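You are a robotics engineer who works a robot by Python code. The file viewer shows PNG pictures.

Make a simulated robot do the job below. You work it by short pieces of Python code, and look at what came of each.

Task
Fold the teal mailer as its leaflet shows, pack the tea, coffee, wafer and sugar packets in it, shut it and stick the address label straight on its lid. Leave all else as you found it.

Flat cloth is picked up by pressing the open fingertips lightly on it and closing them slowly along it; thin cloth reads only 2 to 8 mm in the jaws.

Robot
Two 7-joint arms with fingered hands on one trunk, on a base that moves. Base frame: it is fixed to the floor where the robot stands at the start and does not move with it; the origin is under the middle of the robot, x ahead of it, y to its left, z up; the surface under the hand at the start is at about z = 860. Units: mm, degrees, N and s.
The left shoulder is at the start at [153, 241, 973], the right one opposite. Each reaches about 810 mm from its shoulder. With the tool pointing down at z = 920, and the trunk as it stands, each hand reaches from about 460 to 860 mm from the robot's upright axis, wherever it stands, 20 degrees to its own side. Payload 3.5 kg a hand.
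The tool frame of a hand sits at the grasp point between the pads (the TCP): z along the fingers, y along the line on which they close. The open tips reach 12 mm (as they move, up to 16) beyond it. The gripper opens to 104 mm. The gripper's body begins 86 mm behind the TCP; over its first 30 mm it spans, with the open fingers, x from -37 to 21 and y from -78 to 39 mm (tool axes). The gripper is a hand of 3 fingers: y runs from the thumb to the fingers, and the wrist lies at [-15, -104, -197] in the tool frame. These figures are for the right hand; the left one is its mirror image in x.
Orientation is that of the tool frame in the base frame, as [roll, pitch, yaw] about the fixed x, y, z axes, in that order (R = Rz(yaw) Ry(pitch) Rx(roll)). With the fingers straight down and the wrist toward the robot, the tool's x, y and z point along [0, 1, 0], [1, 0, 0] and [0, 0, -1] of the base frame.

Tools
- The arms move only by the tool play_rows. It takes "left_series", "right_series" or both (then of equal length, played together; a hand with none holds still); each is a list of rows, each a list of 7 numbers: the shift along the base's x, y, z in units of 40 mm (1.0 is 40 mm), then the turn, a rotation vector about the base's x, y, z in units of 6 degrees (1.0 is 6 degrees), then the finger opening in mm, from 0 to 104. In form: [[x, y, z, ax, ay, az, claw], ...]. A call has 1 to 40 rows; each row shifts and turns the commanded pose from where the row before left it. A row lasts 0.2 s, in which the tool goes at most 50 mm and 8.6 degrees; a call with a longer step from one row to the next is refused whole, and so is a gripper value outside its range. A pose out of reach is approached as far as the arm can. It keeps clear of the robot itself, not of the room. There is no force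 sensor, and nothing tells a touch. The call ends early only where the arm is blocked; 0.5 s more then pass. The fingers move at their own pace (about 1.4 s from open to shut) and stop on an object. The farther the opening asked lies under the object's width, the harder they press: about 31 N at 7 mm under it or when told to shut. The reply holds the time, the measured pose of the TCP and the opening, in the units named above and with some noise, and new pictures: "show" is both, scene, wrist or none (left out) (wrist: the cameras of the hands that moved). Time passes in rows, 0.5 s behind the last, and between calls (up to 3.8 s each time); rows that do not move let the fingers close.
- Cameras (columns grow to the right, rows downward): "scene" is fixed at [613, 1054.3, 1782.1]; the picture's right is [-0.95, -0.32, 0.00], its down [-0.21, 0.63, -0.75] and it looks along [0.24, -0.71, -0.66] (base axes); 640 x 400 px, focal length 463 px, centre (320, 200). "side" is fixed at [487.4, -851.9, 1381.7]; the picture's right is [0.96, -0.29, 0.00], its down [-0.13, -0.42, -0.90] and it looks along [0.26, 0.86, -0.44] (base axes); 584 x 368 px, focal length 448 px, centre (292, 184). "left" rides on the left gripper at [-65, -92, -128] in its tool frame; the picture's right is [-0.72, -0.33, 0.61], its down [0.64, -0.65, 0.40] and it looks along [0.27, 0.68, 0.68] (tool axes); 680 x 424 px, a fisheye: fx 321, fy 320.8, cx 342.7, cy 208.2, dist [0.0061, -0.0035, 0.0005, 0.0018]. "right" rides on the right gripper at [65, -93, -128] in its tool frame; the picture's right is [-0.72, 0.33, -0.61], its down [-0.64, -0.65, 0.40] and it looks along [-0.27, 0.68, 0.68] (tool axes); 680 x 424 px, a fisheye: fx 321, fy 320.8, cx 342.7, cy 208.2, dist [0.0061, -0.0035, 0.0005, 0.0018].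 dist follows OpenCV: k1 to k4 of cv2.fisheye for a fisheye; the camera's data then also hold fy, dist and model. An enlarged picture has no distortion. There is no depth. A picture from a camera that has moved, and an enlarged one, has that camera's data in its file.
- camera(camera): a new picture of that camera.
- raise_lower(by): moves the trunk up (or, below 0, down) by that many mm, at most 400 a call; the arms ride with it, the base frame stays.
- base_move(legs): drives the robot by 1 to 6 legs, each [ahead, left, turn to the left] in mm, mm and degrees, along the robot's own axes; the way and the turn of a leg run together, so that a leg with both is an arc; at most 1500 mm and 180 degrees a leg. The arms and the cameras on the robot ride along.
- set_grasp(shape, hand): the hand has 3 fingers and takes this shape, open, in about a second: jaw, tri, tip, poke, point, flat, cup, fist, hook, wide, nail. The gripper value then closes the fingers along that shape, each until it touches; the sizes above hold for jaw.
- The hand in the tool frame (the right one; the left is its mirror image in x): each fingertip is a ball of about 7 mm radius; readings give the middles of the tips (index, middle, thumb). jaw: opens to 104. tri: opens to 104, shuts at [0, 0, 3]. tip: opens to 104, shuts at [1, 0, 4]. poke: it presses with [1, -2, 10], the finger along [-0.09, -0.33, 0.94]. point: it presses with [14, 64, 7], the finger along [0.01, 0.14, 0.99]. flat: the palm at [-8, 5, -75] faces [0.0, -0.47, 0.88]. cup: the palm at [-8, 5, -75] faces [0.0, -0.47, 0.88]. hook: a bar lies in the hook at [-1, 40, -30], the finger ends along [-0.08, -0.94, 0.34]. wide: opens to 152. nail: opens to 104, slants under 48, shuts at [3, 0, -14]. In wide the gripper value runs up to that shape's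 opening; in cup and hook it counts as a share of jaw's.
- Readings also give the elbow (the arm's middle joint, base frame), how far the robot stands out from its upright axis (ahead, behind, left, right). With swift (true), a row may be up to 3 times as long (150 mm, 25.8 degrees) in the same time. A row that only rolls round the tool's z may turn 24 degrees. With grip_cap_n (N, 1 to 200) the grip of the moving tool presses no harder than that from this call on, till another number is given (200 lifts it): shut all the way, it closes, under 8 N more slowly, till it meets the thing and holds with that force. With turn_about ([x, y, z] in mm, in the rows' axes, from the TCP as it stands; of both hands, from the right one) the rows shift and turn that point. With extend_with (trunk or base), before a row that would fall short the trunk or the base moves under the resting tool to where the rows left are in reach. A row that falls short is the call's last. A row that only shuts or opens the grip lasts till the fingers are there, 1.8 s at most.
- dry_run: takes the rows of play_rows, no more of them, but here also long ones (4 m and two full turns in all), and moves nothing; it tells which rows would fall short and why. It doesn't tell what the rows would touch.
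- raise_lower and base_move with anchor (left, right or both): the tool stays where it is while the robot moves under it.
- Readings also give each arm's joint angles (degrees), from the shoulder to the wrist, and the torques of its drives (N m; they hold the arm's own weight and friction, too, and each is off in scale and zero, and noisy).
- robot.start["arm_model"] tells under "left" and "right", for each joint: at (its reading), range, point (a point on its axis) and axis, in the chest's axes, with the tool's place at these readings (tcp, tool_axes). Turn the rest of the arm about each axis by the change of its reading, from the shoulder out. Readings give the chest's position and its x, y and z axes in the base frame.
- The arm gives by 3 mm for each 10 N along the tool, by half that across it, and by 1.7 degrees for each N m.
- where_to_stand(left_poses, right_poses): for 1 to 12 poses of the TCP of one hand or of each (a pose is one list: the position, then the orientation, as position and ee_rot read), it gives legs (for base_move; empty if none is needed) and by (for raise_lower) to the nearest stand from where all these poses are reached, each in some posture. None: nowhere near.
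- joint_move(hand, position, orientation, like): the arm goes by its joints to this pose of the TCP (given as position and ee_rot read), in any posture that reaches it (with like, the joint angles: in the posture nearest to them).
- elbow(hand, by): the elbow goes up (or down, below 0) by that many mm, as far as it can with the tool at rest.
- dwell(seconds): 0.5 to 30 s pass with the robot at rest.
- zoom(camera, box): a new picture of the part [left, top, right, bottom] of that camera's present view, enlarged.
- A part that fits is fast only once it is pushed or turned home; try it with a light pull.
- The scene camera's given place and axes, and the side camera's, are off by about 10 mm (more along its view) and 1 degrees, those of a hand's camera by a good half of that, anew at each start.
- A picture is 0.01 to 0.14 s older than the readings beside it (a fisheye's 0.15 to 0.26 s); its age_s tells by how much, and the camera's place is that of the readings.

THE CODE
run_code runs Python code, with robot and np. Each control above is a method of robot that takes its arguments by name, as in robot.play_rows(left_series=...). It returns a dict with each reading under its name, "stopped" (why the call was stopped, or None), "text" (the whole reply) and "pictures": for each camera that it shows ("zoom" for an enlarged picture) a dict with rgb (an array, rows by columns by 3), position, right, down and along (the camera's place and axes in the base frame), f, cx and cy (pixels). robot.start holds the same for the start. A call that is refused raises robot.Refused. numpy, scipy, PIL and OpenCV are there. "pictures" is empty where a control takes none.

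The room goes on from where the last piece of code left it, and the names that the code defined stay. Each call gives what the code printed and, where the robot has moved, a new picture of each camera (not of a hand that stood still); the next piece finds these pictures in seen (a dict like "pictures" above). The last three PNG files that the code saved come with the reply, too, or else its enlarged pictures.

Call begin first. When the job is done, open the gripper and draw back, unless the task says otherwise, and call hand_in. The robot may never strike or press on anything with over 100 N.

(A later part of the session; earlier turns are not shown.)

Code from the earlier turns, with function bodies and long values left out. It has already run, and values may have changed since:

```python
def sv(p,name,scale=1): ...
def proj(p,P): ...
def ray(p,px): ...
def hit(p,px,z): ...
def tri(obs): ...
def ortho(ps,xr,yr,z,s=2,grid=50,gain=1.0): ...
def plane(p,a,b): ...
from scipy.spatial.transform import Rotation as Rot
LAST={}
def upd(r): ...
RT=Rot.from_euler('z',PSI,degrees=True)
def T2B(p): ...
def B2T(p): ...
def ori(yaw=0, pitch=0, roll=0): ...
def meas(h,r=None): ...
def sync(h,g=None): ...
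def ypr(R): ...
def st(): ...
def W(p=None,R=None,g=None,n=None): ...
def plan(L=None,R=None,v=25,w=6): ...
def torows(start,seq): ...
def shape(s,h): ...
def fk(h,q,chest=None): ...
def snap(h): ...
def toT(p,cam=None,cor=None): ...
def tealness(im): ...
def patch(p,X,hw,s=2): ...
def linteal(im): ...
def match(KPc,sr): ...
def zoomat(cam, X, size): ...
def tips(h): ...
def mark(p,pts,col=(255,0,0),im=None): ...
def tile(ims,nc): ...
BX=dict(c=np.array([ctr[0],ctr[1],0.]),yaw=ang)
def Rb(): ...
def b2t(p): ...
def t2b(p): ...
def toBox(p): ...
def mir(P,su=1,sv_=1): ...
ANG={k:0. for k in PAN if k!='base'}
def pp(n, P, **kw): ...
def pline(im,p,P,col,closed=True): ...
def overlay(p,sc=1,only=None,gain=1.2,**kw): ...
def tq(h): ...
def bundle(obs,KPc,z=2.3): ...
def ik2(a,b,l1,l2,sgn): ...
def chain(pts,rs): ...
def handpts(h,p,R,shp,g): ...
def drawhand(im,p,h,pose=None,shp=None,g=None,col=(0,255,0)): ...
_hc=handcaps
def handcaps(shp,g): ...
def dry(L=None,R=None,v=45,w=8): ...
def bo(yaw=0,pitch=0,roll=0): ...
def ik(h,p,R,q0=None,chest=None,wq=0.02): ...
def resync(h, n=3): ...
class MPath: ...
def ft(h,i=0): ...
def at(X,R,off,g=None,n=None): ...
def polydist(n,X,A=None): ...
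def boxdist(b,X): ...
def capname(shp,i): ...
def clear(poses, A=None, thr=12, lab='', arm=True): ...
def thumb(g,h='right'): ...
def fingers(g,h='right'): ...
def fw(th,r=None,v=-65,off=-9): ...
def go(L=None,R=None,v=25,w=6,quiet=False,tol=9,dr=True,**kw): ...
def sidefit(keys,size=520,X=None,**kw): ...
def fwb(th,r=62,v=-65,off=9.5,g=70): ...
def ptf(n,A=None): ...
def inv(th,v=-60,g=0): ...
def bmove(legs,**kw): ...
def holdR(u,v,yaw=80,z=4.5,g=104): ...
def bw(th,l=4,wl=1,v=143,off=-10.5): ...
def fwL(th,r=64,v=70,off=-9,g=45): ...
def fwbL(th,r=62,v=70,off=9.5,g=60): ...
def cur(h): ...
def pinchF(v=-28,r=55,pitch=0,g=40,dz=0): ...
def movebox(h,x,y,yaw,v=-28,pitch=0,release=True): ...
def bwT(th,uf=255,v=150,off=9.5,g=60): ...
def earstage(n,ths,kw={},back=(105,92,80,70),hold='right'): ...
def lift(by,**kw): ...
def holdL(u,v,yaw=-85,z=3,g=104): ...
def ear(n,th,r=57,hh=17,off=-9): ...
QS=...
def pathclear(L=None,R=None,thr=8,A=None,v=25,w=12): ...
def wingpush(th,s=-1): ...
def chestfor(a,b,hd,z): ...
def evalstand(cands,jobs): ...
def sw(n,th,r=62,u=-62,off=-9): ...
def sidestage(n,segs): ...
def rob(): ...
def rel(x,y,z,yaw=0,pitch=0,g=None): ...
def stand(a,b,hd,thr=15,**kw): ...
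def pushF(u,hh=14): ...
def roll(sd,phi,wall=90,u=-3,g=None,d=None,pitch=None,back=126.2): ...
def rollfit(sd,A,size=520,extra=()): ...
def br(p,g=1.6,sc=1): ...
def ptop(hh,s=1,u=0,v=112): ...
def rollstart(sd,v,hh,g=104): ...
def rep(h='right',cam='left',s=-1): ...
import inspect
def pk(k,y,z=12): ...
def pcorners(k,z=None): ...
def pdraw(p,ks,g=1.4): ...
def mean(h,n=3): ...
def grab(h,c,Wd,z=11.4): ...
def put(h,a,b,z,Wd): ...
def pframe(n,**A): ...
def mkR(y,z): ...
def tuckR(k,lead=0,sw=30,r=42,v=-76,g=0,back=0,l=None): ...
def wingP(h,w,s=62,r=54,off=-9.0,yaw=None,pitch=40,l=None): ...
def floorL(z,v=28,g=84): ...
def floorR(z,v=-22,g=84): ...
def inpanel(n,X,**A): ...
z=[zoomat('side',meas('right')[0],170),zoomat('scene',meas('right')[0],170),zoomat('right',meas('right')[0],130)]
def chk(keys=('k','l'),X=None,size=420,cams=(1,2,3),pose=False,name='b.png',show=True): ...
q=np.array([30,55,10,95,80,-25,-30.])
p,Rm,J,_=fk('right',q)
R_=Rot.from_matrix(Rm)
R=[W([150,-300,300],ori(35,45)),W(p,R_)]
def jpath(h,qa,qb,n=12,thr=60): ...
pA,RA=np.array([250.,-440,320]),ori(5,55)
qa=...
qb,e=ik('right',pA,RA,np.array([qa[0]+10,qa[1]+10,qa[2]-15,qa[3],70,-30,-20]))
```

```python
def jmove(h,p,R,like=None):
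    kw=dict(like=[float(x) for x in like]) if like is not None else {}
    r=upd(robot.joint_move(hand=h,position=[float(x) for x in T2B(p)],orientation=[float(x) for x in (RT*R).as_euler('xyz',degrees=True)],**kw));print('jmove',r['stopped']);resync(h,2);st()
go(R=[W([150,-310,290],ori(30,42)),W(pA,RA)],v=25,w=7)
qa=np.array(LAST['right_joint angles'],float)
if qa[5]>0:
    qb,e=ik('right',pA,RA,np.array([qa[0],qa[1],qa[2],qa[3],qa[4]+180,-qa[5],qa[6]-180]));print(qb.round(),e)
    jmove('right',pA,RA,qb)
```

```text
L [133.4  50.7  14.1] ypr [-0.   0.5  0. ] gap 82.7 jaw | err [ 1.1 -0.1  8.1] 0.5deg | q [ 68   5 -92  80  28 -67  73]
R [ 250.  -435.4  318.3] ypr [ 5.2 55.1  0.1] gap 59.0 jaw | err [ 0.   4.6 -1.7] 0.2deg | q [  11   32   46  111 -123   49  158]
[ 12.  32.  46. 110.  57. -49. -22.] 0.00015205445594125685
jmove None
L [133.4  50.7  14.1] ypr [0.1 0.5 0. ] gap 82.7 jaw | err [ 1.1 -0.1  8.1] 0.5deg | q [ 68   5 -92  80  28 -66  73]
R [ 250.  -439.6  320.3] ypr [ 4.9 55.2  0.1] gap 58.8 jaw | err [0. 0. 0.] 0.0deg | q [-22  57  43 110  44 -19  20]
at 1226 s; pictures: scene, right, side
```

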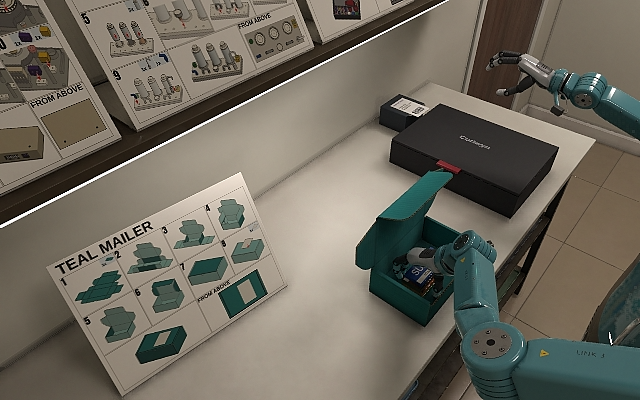

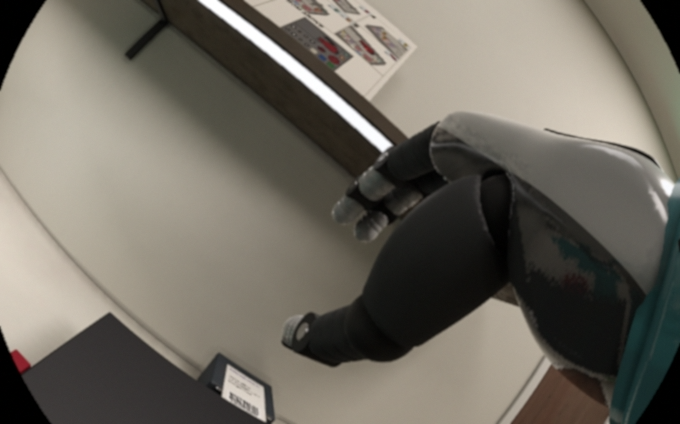

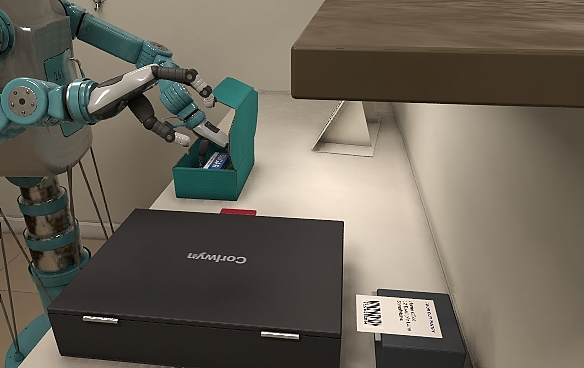

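```python
shape('point','right')
def wp(h,w,off=-9,l=0.8,s=62,r=55):
    return wingP(h,w,s=s,r=r,off=off,yaw=np.interp(w,[0,40,120],[90,80,72]),pitch=np.interp(w,[0,40,120],[22,28,35]),l=l)
QS.clear();QS['right']=np.array([50,40,-19,51,103,-85,-84.])
for w in(0,15,30,50,70,90,110,122):
    x=wp('right',w);clear({'right':(x['p'],x['R'],'point',0),'left':cur('left')},dict(wr=w),thr=10,lab=f'{w} {QS["right"].round()}')
x=wp('right',0,off=-24)
R=[W([240,-340,260],ori(55,30)),W(x['p']+[5,-50,30],x['R']),x]
pathclear(None,R,thr=20);dry(None,R)
```

```text
0 [ 50.  40. -19.  51. 103. -85. -84.] R-wr:I1=8,I2=-1,I3=1 | L-base:I3=0,M3=0,T3=1 | L-table:I3=3,M3=3,T3=4 | L-stack:I1=10,I3=9,M1=10,M3=9,T1=4,T2=5
15 [ 53.  40. -22.  49. 101. -89. -85.] R-wr:I2=2,I3=1 | L-base:I3=0,M3=0,T3=1 | L-table:I3=3,M3=3,T3=4 | L-stack:I1=10,I3=9,M1=10,M3=9,T1=4,T2=5
30 [ 43.  43. -17.  62. 105. -84. -80.] R-wr:I2=5,I3=2 | L-base:I3=0,M3=0,T3=1 | L-table:I3=3,M3=3,T3=4 | L-stack:I1=10,I3=9,M1=10,M3=9,T1=4,T2=5
50 [ 33.  45. -13.  72. 107. -77. -75.] R-wr:I2=9,I3=2 | L-base:I3=0,M3=0,T3=1 | L-table:I3=3,M3=3,T3=4 | L-stack:I1=10,I3=9,M1=10,M3=9,T1=4,T2=5
70 [ 24.  46.  -8.  82. 108. -71. -71.] R-wr:I3=2 | L-base:I3=0,M3=0,T3=1 | L-table:I3=3,M3=3,T3=4 | L-stack:I1=10,I3=9,M1=10,M3=9,T1=4,T2=5
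90 [ 19.  46.  -6.  89. 107. -65. -69.] R-wr:I3=2 | L-base:I3=0,M3=0,T3=1 | L-table:I3=3,M3=3,T3=4 | L-stack:I1=10,I3=9,M1=10,M3=9,T1=4,T2=5
110 [ 16.  45.  -6.  93. 106. -61. -66.] R-wr:I3=2 | L-base:I3=0,M3=0,T3=1 | L-table:I3=3,M3=3,T3=4 | L-stack:I1=10,I3=9,M1=10,M3=9,T1=4,T2=5
122 [ 14.  43.  -6.  96. 103. -56. -64.] R-wr:I3=1 | L-base:I3=0,M3=0,T3=1 | L-table:I3=3,M3=3,T3=4 | L-stack:I1=10,I3=9,M1=10,M3=9,T1=4,T2=5
12 R-wr:I3=18
13 R-wr:I1=18,I2=14,I3=16
every row is in reach
right fingertips at the last pose, as now bent (base frame): [[646.0, 75.0, 1004.0], [634.0, -15.0, 1027.0], [627.0, 40.0, 1015.0]]
at 1228 s; pictures: scene, right, side
```

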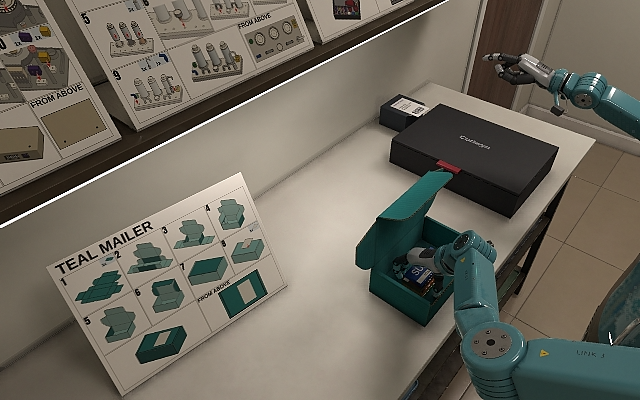

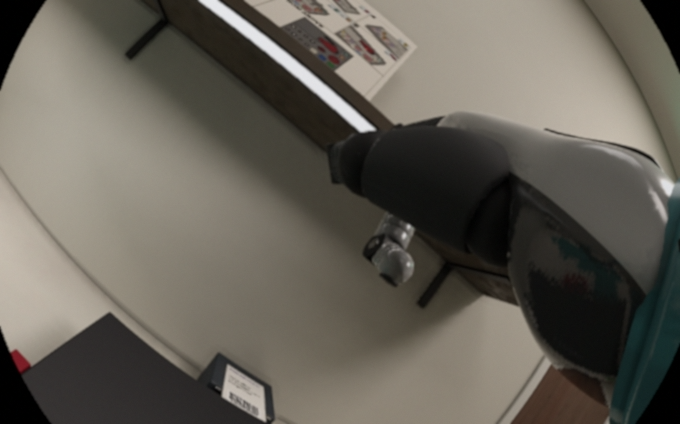

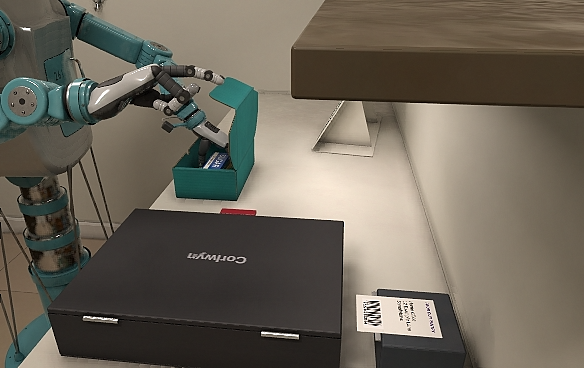

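```python
go(R=R,v=22,w=7);print(inpanel('wr',tips('right')[0]))
go(R=[wp('right',w) for w in(0,8,16,24,32,40,48)],v=4,w=3)
ANG['wr']=40;ANG['l']=4;ps=chk(('wr','k','l','b'),X=b2t([50,-40,160]))
print(inpanel('wr',tips('right')[0]))
```

```text
L [133.4  50.7  14.1] ypr [0.1 0.5 0. ] gap 82.8 jaw | err [ 1.1 -0.1  8.1] 0.5deg | q [ 68   5 -92  80  28 -66  73]
R [ 254.8 -197.5  116.2] ypr [90.3 21.9 -0.2] gap 0.1 point | err [-2.4 -1.  -1.3] 0.3deg | q [ 59  40 -32  40 107 -88 -90]
[[ 214.9 -164.2  -21.9]]
L [133.3  50.5  14. ] ypr [-0.1  0.6  0. ] gap 82.8 jaw | err [ 1.  -0.3  8. ] 0.7deg | q [ 68   5 -92  80  28 -66  73]
R [ 187.7 -185.3  113.6] ypr [79.1 28.4 -0.1] gap 95.9 point | err [-0.  -1.6  0.6] 0.4deg | q [ 28  54 -21  81 118 -63 -75]
fit {'wr': 31.6, 'k': 67.1, 'l': 10.0, 'b': 89.6} med 0.54 [289, 132, 188]
[[ 221.1 -154.5   -9.3]]
at 1237 s; pictures: scene, right, side, b.png
```

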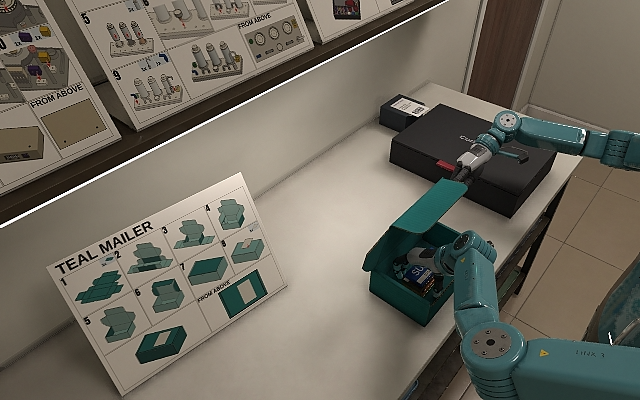

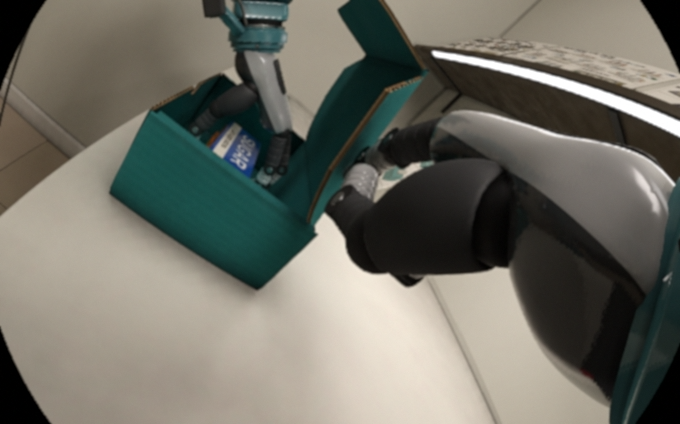

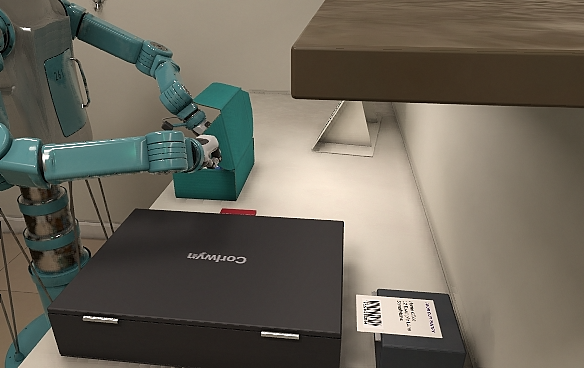

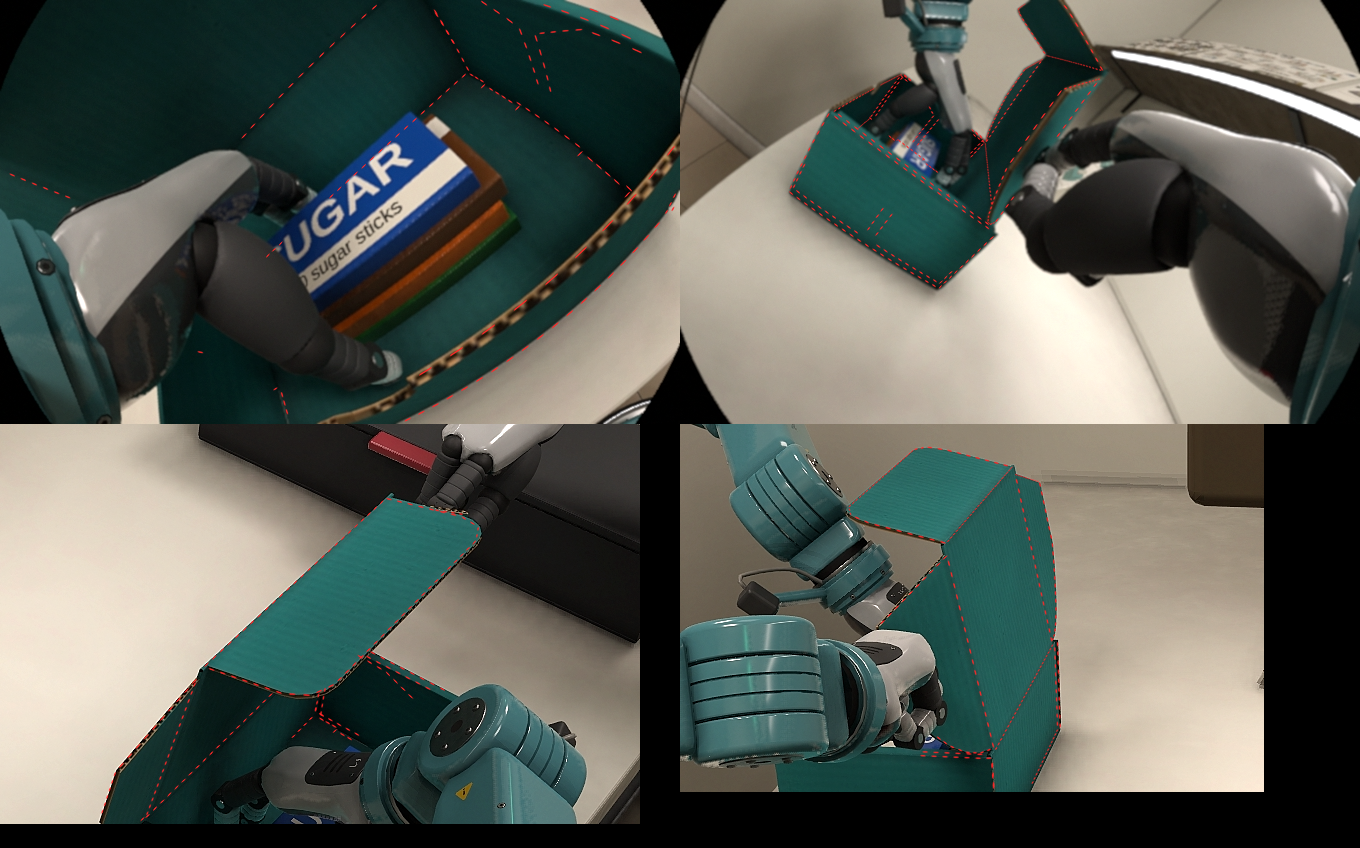

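```python
go(R=[wp('right',w,l=np.interp(w,[35,60,90],[8,6,3]),r=54,s=66) for w in(38,46,54,62,70,78,86,94)],v=4,w=3)
ANG['wr']=88;ANG['l']=4;ps=chk(('wr','l','b'),X=b2t([50,-40,160]),show=False)
print(inpanel('wr',tips('right')[0]))
u=inpanel('wr',tips('right')[0])[0]
if -170<u[1]<-145:
    l0=float(ANG['l'])
    go(R=[wp('right',w,l=l0,r=54,s=66) for w in(100,106,112,118)],v=4,w=3)
    ANG['wr']=114;ps=chk(('wr','l','b'),X=b2t([50,-40,160]),cams=(0,1,2,3),show=False)
    print(inpanel('wr',tips('right')[0]))
sv(tile([overlay(p) for p in ps],2),'b.png')
```

```text
L [133.2  50.6  13.9] ypr [-0.1  0.6  0. ] gap 83.0 jaw | err [ 0.9 -0.2  7.9] 0.7deg | q [ 68   5 -92  80  28 -66  73]
R [ 154.8 -142.6  110.1] ypr [75.1 32.9  0.2] gap 0.1 point | err [0.2 0.8 0.9] 0.4deg | q [ 16  54 -18  96 118 -49 -70]
fit {'wr': 97.3, 'l': 4.0, 'b': 90.9} med 0.95 [266, 156, 208]
[[ 223.5 -155.3  -11.5]]
L [133.   50.6  14. ] ypr [-0.1  0.6  0.1] gap 83.0 jaw | err [ 0.8 -0.2  8. ] 0.7deg | q [ 68   5 -92  80  28 -66  73]
R [ 150.1 -119.9  105.1] ypr [72.3 34.6  0.1] gap 95.9 point | err [-0.6 -0.3  0.1] 0.3deg | q [ 14  53 -18 100 114 -43 -68]
fit {'wr': 114.7, 'l': 3.6, 'b': 89.3} med 0.75 [94, 276, 161, 226]
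[[ 218.1 -163.6   -9.3]]
at 1243 s; pictures: scene, right, side, b.png
```

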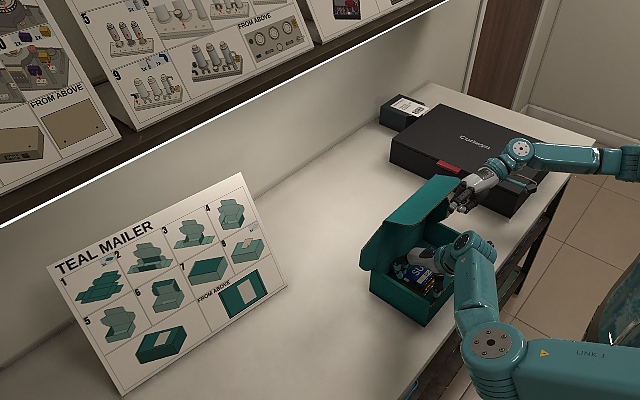

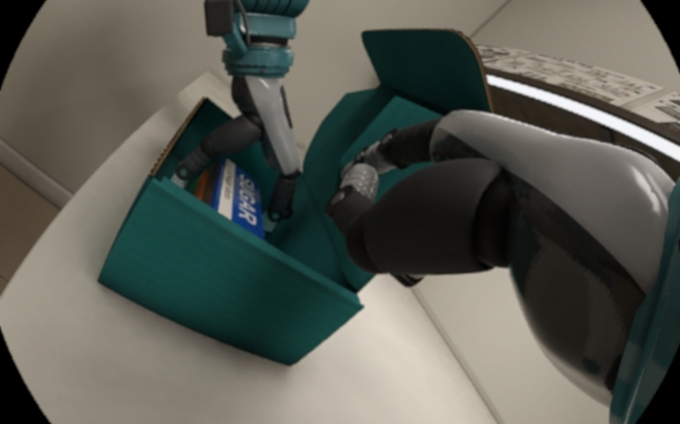

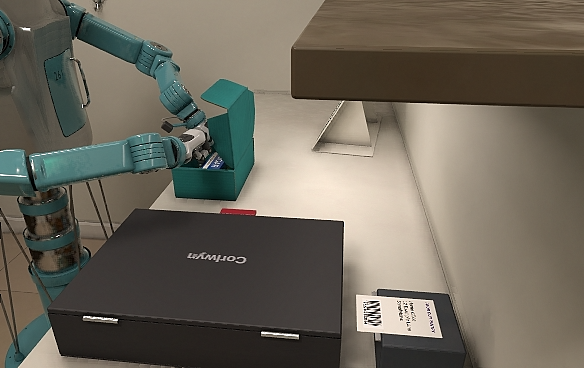

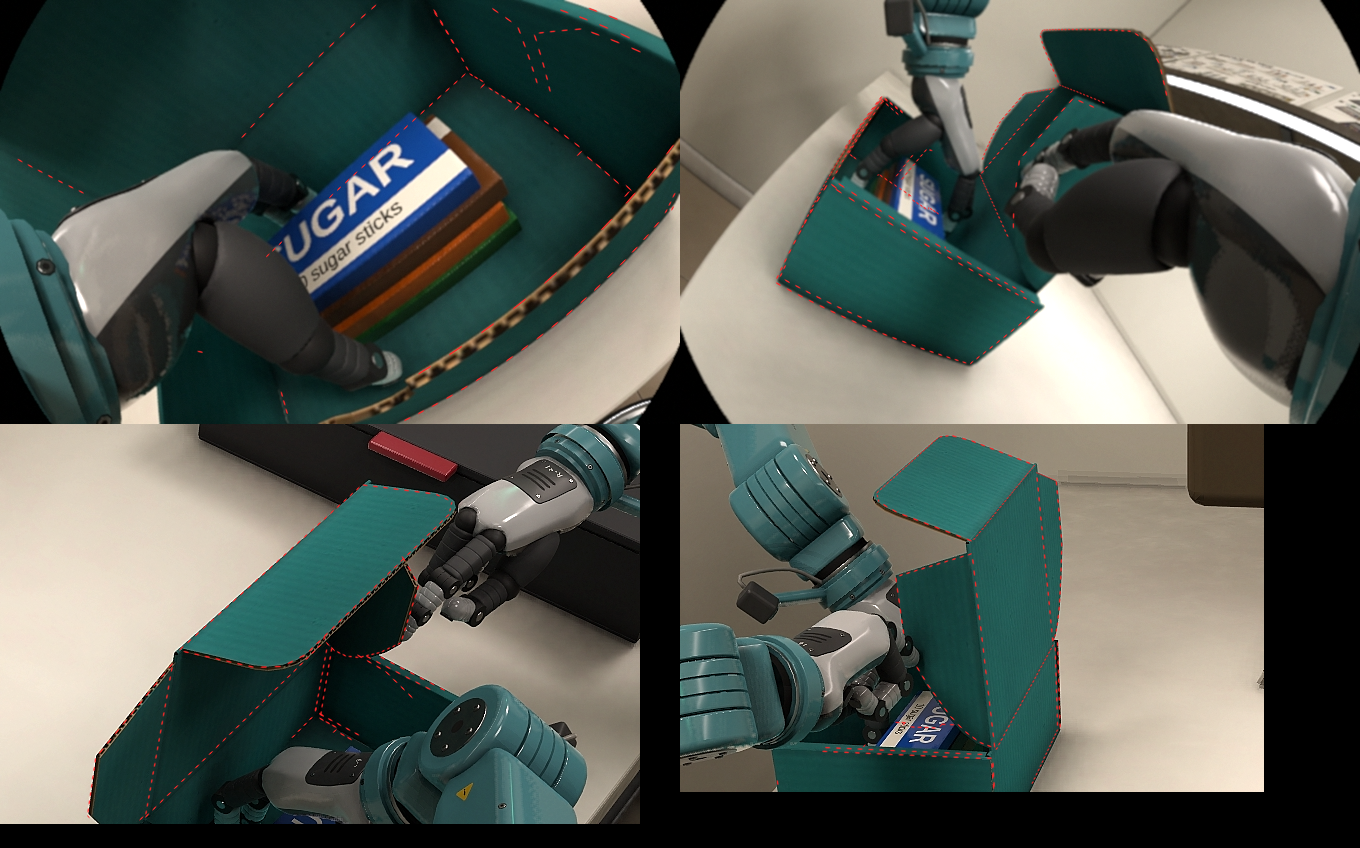

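```python
go(R=[wp('right',w,l=3,r=53,s=66) for w in(121,125)],v=3,w=3,quiet=True)
ANG['wr']=121;ps=chk(('wr','l','b'),X=b2t([50,-40,160]),cams=(0,1,2,3),show=False)
print(inpanel('wr',tips('right')[0]))
go(R=[wp('right',w,l=2,r=53,s=66) for w in(116,106,96,86,76)],v=6,w=3,quiet=True)
x=wp('right',76,l=2,off=-50);go(R=[x],v=15,quiet=True)
ANG['wr']=86;ps=chk(('wr','l','b','k'),X=b2t([50,-40,160]),cams=(0,1,2,3))
```

```text
fit {'wr': 123.3, 'l': 0.5, 'b': 88.9} med 0.71 [93, 245, 170, 224]
[[ 217.4 -162.3  -10.2]]
fit {'wr': 84.2, 'l': 0.3, 'b': 89.1, 'k': 67.2} med 0.92 [95, 276, 177, 203]
at 1248 s; pictures: scene, right, side, b.png
```

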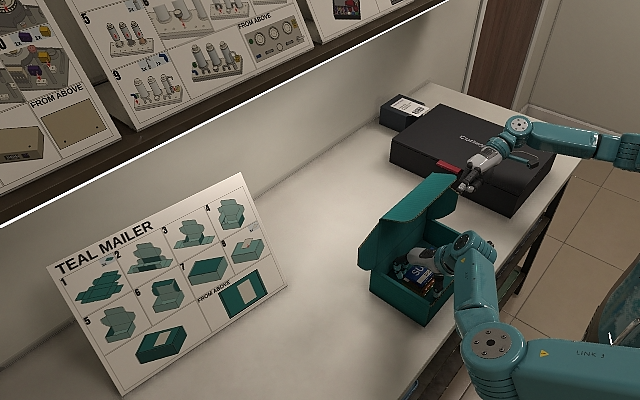

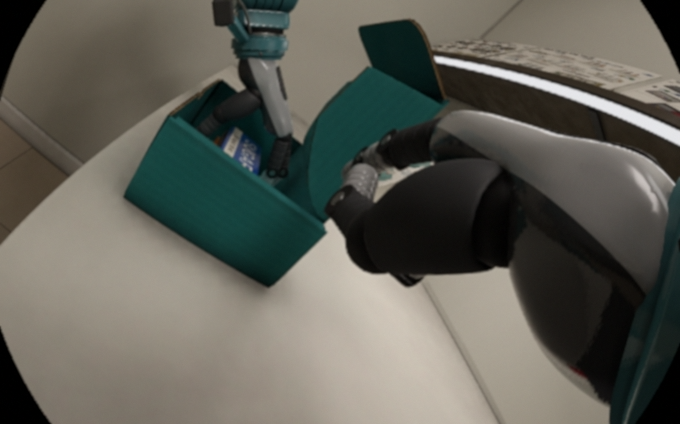

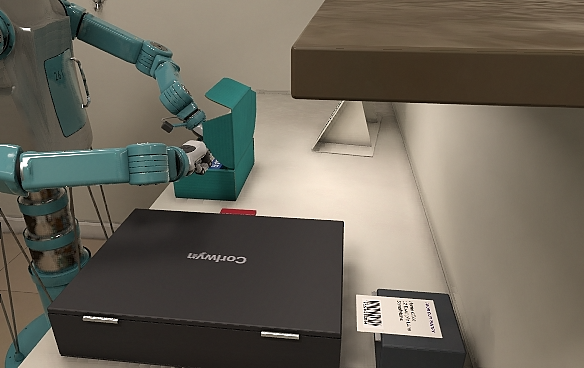

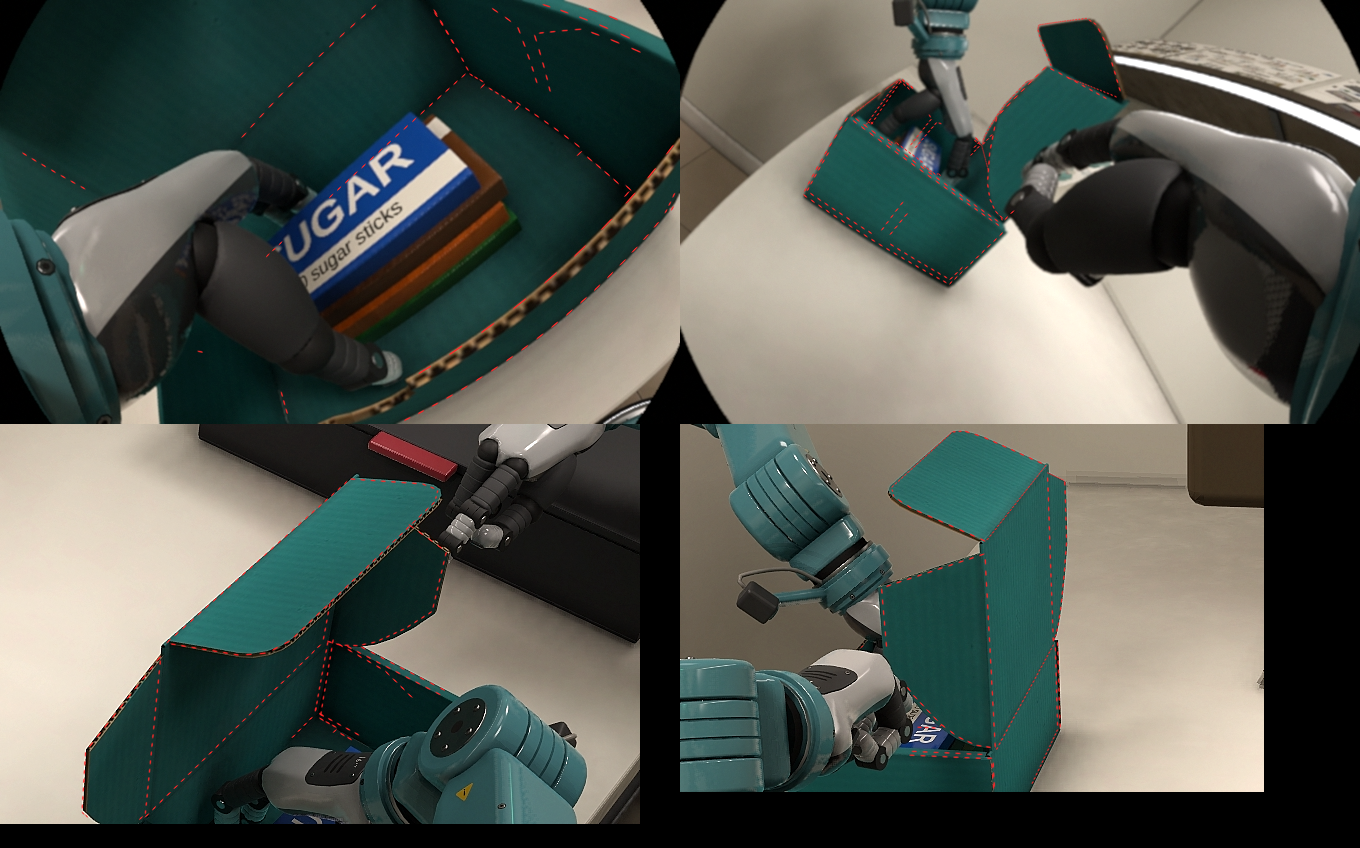

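```python
go(R=[wp('right',80,l=.5,r=53,s=66)],v=12,quiet=True)
go(R=[wp('right',w,l=.5,r=53,s=66) for w in(86,92,97)],v=3,w=3,quiet=True)
ANG['wr']=95;ps=chk(('wr',),X=b2t([50,-40,160]),cams=(0,1,2,3),show=False)
go(R=[wp('right',w,l=.5,r=53,s=66) for w in(88,78)],v=5,w=3,quiet=True)
x=wp('right',76,l=2,off=-50);go(R=[x],v=15,quiet=True)
ANG['wr']=88;ps=chk(('wr','l','b','k'),X=b2t([50,-40,160]),cams=(0,1,2,3))
```

```text
fit {'wr': 95.4} med 0.99 [89, 265, 141, 211]
fit {'wr': 85.5, 'l': -0.1, 'b': 90.0, 'k': 67.5} med 0.74 [91, 279, 174, 200]
at 1254 s; pictures: scene, right, side, b.png
```

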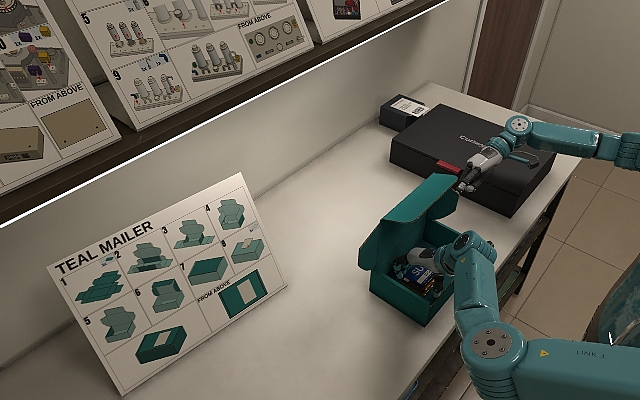

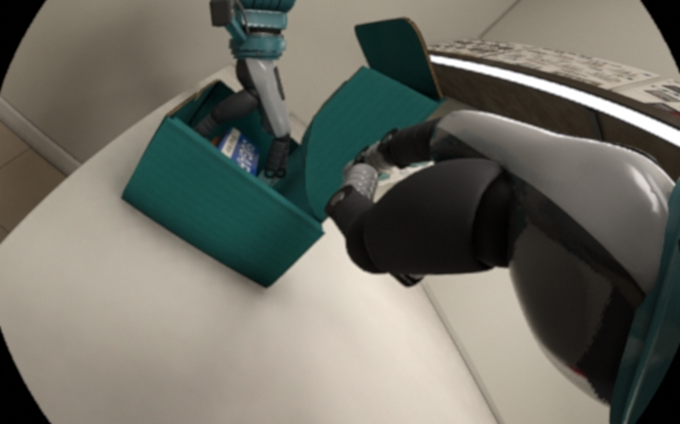

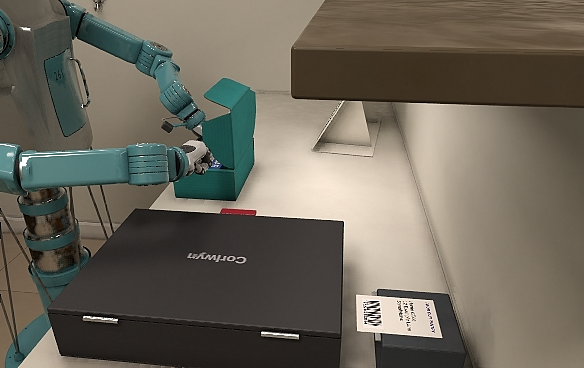

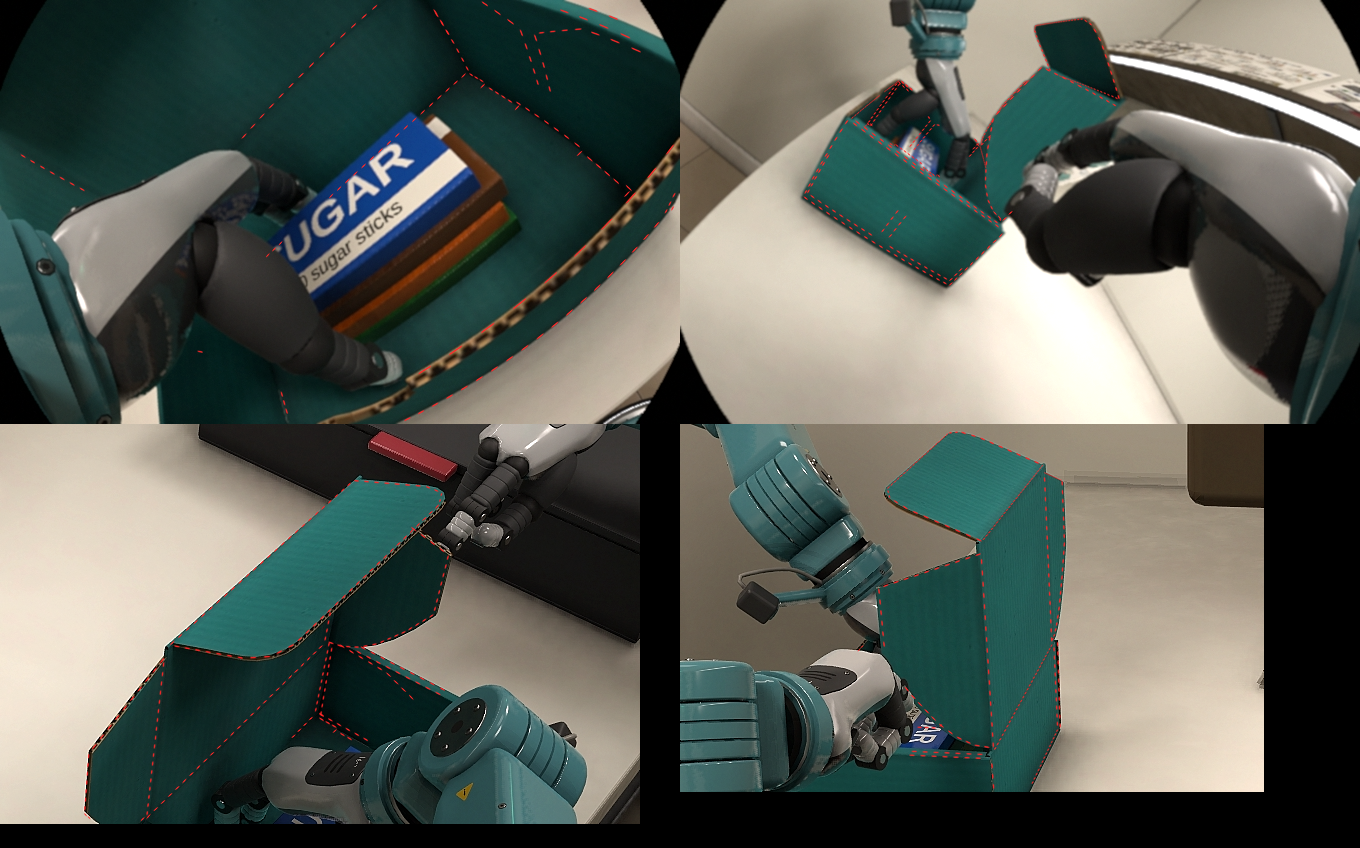

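```python
R=[W([110,-230,170],ori(45,20)),W([90,-200,200],ori(15,0))]
pathclear(None,R,thr=15);go(R=R,v=22,w=7,quiet=True)
shape('jaw','right')
go(L=[floorL(20)],v=5,tol=16,quiet=True)
L=[floorL(75),W(b2t([-12,28,103])),W(b2t([-60,60,125])),W([60,200,190],ori(-25,0))]
pathclear(L,None,thr=8);go(L=L,v=14,w=6)
stand(-368,55,-15,anchor='both')
resync('left',2);resync('right',2);st()
ps=chk(('wr','l','b','k','wl'),X=b2t([30,0,150]),size=520,cams=(0,1,2,3),pose=True);print(BX)
```

```text
5 R IK e=0 q=[-24, 91, 20, 140, 51, -52, 54]
6 R IK e=0 q=[-30, 108, 27, 140, 55, -58, 75]
L [ 59.  199.7 191.1] ypr [-25.    0.1   0.1] gap 85.2 jaw | err [-1.  -0.3  1.1] 0.1deg | q [ 82  44 -78 117  63 -65  35]
R [  91.1 -199.5  198. ] ypr [15.1  0.1  0. ] gap 97.5 jaw | err [ 1.1  0.5 -2. ] 0.1deg | q [-41 103  40 140  55 -63  71]
base None [-365.    57.8] -9.8 chest [-336.8   50.4  404.8]
L [ 56.4 206.6 190.7] ypr [-24.   -0.    0.3] gap 85.2 jaw | err [-0.  0.  0.] 0.0deg | q [ 78  70 -76 142  54 -74  60]
R [  96.3 -192.5  197.1] ypr [16.  -0.2  0.1] gap 97.6 jaw | err [-0.  0.  0.] 0.0deg | q [-52 137  47 115  71 -36  57]
fit {'x': 136.8, 'y': 22.2, 'yaw': -0.4, 'wr': 85.3, 'l': 0.0, 'b': 90.2, 'k': 66.9, 'wl': 0.2} med 0.59 [356, 326, 224, 303]
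{'c': array([136.8,  22.2,   0. ]), 'yaw': np.float64(-0.38402926204811083)}
at 1274 s; pictures: scene, right, left, side, b.png
```

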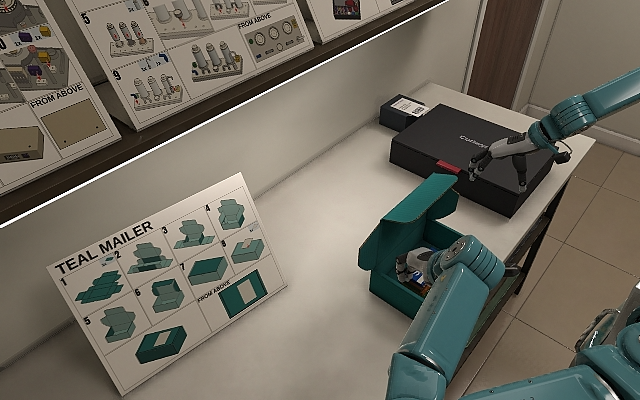

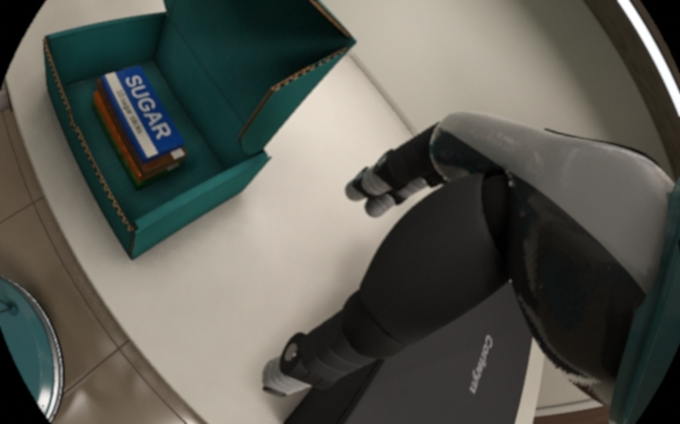

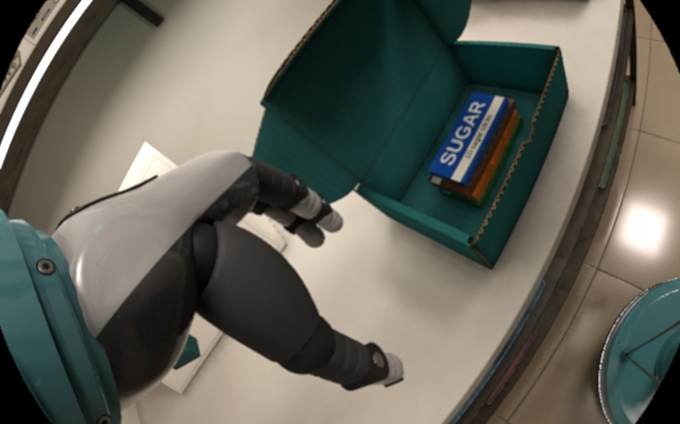

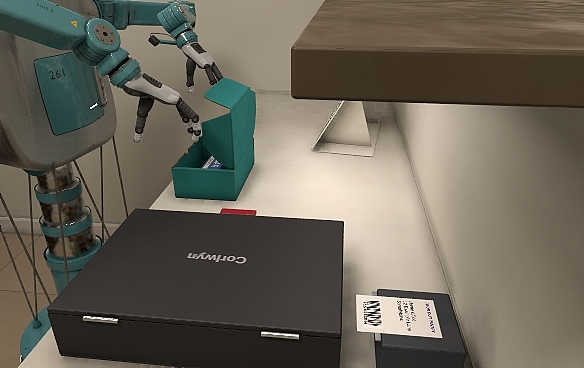

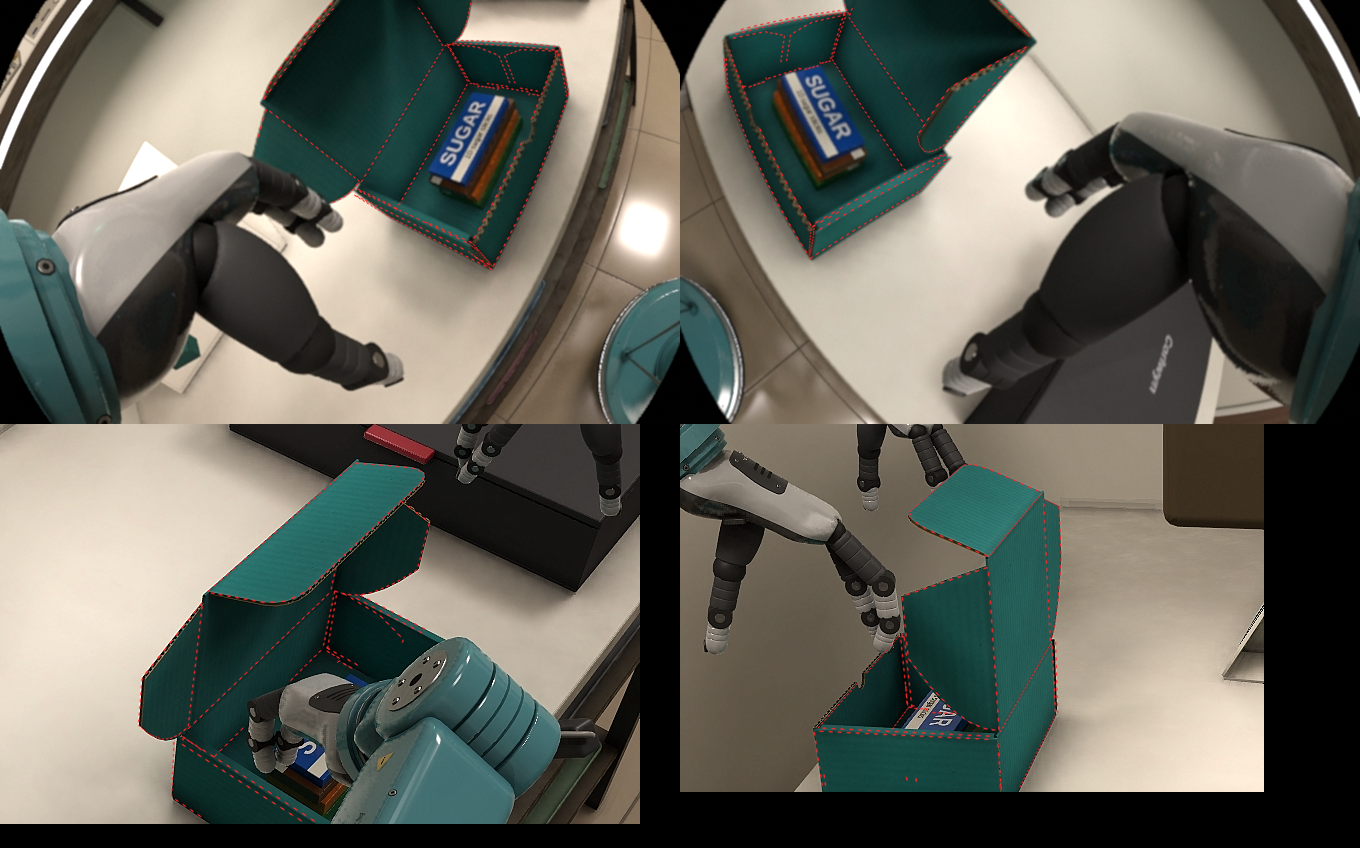

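```python
print(B2T(LAST['right_elbow']))
go(L=[W([150,340,230],ori(-45,15))],v=25,w=7,quiet=True)
r=upd(robot.elbow(hand='right',by=-250));print(r['stopped'],LAST['right_joint angles'],B2T(LAST['right_elbow']))
stand(-365,57,-15,anchor='both')
resync('left',2);resync('right',2);st()
shape('point','left')
R=[W(b2t([-75,-120,160]),bo(10),84),W(b2t([-60,-25,125]),bo(0)),W(b2t([-12,-22,103])),floorR(75),floorR(26)]
pathclear(None,R,thr=8);dry(None,R)
```

```text
[-182.5 -410.1  513.9]
None [-66.1, 130.6, 65.2, 115.1, 68.5, -48.3, 50.7] [-185.8 -432.6  460.1]
base None [-367.5   53.7] -15.0 chest [-336.5   47.8  404.7]
L [150.3 340.9 231.4] ypr [-45.  15.   0.] gap 85.2 jaw | err [0. 0. 0.] 0.0deg | q [ 74 101 -74 116 112 -35 -27]
R [  95.7 -192.1  197.8] ypr [16.  -0.4  0. ] gap 97.6 jaw | err [0. 0. 0.] 0.0deg | q [-67 139  66 109  72 -46  48]
0 R IK e=0 q=[-66, 142, 63, 112, 67, -46, 57]
1 R IK e=0 q=[-66, 145, 62, 114, 63, -47, 65]
2 R IK e=4 q=[-66, 147, 61, 116, 59, -48, 72]
3 R IK e=16 q=[-66, 147, 60, 119, 54, -47, 79]
4 R IK e=28 q=[-66, 147, 59, 122, 50, -46, 84]
5 R IK e=45 q=[-66, 147, 58, 123, 47, -44, 89]
6 R IK e=62 q=[-66, 147, 57, 123, 45, -42, 93]
7 R IK e=79 q=[-66, 147, 57, 124, 43, -41, 97]
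8 R IK e=96 q=[-66, 147, 56, 124, 41, -39, 100]
9 R IK e=114 q=[-66, 147, 56, 125, 40, -38, 103]
10 R IK e=123 q=[-66, 147, 55, 123, 39, -36, 104]
11 R IK e=133 q=[-66, 147, 54, 121, 38, -34, 104]
12 R IK e=142 q=[-66, 147, 53, 119, 36, -32, 104]
13 R IK e=150 q=[-66, 147, 52, 119, 34, -30, 106]
14 R IK e=159 q=[-66, 147, 50, 119, 32, -29, 107]
15 R IK e=171 q=[-66, 147, 48, 119, 29, -28, 110]
16 R IK e=184 q=[-66, 147, 45, 118, 26, -27, 113]
right hand would fall short: row 2, 3, 4, 5, 6, 7, 8, 9, 10, 11 (row 2: joint 1, 2 at its end (1 is at the shoulder); short by 13.0 mm and 1.0 degrees; another posture of the arm reaches the last pose; with extend_with the robot looks for a place from which the rows are in reach)
right fingertips at the last pose, as now bent (base frame): [[651.0, 227.0, 883.0], [646.0, 210.0, 882.0], [542.0, 267.0, 884.0]]
at 1288 s; pictures: scene, left, side
```

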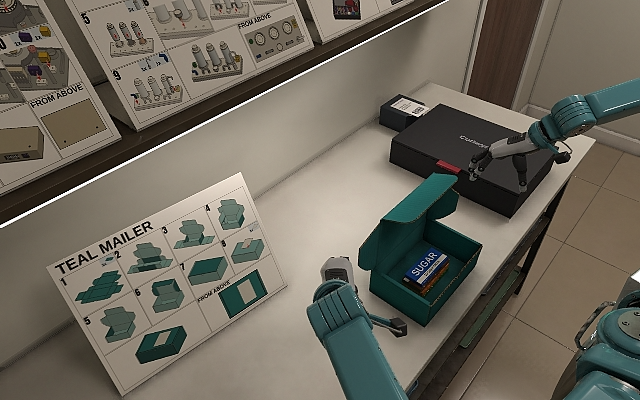

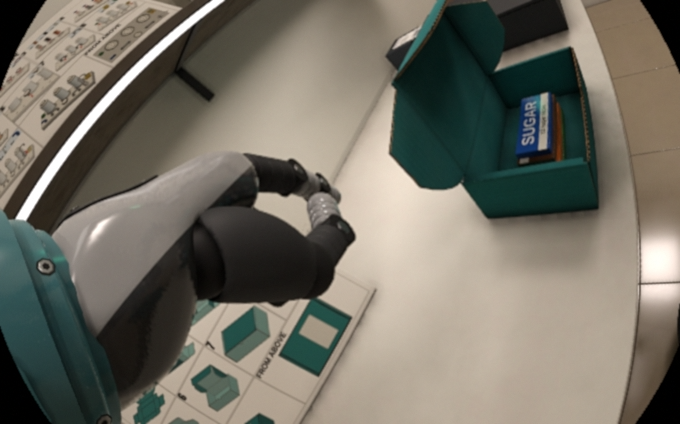

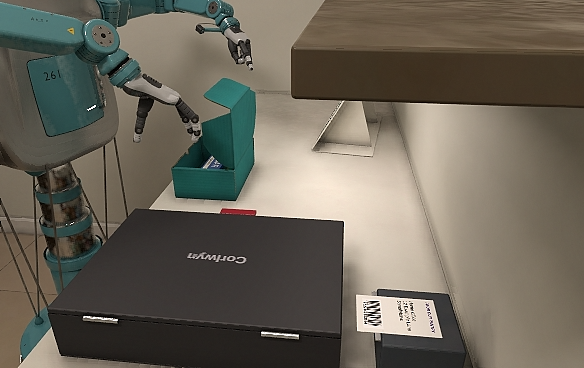

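```python
pA,RA=np.array([70.,-400,290]),ori(5,5)
qa=np.array(LAST['right_joint angles'],float)
for s in np.linspace(0,1,8):
    p0,R0=meas('right');qa,e=ik('right',p0+(pA-p0)*s,Rot.from_rotvec((RA*R0.inv()).as_rotvec()*s)*R0,qa)
print(qa.round(),e)
qb,e=ik('right',pA,RA,np.array([60,55,-45,110,65,-85,25.]));print(qb.round(),e)
jpath('right',qa,qb,n=8)
sv(np.zeros((8,8,3),np.uint8),'a.png')
```

```text
[-55. 113.  66. 101.  91. -51.  16.] 0.002503930106491665
[ 66.  59. -36. 101.  71. -79.  11.] 0.004870222430031602
[  70. -400.  290.] 
[  26. -482.  309.] 
[ -17. -534.  309.] 
[ -42. -554.  291.] 
[ -40. -544.  268.] 
[ -12. -509.  255.] 
[  29. -458.  262.] 
[  70. -400.  290.]
at 1288 s; pictures: a.png
```

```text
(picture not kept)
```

```python
go(R=[W(pA,RA,84)],v=25,w=7,quiet=True)
jmove('right',pA,RA,qb)
R=[W(b2t([-75,-160,180]),bo(10),84),W(b2t([-60,-25,125]),bo(0)),W(b2t([-12,-22,103])),floorR(75),floorR(26)]
pathclear(None,R,thr=8);go(R=R,v=18,w=6)
z=[zoomat('left',[134,10,40],240),zoomat('side',[134,10,60],300)]
sv(tile([br(x,1.7) for x in z],2),'a.png')
```

```text
jmove None
L [150.3 340.9 231.4] ypr [-45.  15.   0.] gap 96.0 point | err [0. 0. 0.] 0.0deg | q [ 62 104 -60 116 117 -35 -28]
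R [  70.7 -399.9  290. ] ypr [4.8 5.2 0.1] gap 82.4 jaw | err [0. 0. 0.] 0.1deg | q [-25 125  27 102 111 -34  10]
4 R IK e=0 q=[-27, 142, 23, 116, 91, -21, 47]
5 R IK e=0 q=[-29, 145, 25, 117, 83, -22, 56]
6 R IK e=0 q=[-31, 146, 28, 119, 77, -24, 65]
7 R IK e=0 q=[-34, 147, 32, 120, 72, -27, 71]
8 R IK e=0 q=[-39, 147, 38, 121, 68, -32, 74]
9 R IK e=0 q=[-45, 147, 44, 121, 66, -38, 77]
10 R IK e=0 q=[-52, 147, 52, 121, 64, -44, 77]
11 R IK e=0 q=[-60, 147, 61, 121, 61, -52, 77]
12 R IK e=10 q=[-66, 147, 66, 121, 57, -55, 79]
13 R IK e=28 q=[-66, 147, 65, 122, 54, -52, 84]
14 R IK e=47 q=[-66, 147, 63, 123, 51, -48, 89]
15 R IK e=66 q=[-66, 147, 62, 124, 48, -46, 93]
16 R IK e=85 q=[-66, 147, 61, 125, 45, -43, 97]
17 R IK e=106 q=[-66, 147, 60, 125, 43, -41, 101]
18 R IK e=114 q=[-66, 147, 58, 123, 42, -38, 101]
19 R IK e=123 q=[-66, 147, 57, 121, 41, -36, 101]
20 R IK e=132 q=[-66, 147, 56, 120, 39, -34, 101]
21 R IK e=139 q=[-66, 147, 55, 119, 37, -32, 103]
22 R IK e=147 q=[-66, 147, 53, 119, 35, -31, 104]
23 R IK e=159 q=[-66, 147, 50, 119, 32, -30, 108]
24 R IK e=171 q=[-66, 147, 48, 119, 28, -28, 110]
DRY: right hand would fall short: row 17, 18, 19, 20, 21, 22, 23, 24, 25, 26, 27, 28, 29, 30, 31, 32, 33 (row 17: joint 1, 2 at its end (1 is at the shoulder); short by 6.0 mm and 0.0 degrees; another posture of the arm reaches the last pose; with extend_with the robot looks for a place from which the rows are in reach)
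right fingertips at the last pose, as now bent (base frame): [[644.0, 231.0, 882.0], [637.0, 216.0, 882.0], [551.0, 265.0, 883.0]]
Traceback (most recent call last):
  File "code149", line 4, in <module>
    pathclear(None,R,thr=8);go(R=R,v=18,w=6)
                            ~~^^^^^^^^^^^^^^
  File "code31", line 6, in go
    if not t.startswith('every row is in reach'): print('DRY:',t[:900]);raise RuntimeError('dry run failed')
                                                                        ^^^^^^^^^^^^^^^^^^^^^^^^^^^^^^^^^^^^
RuntimeError: dry run failed
at 1298 s; pictures: scene, right, side
```

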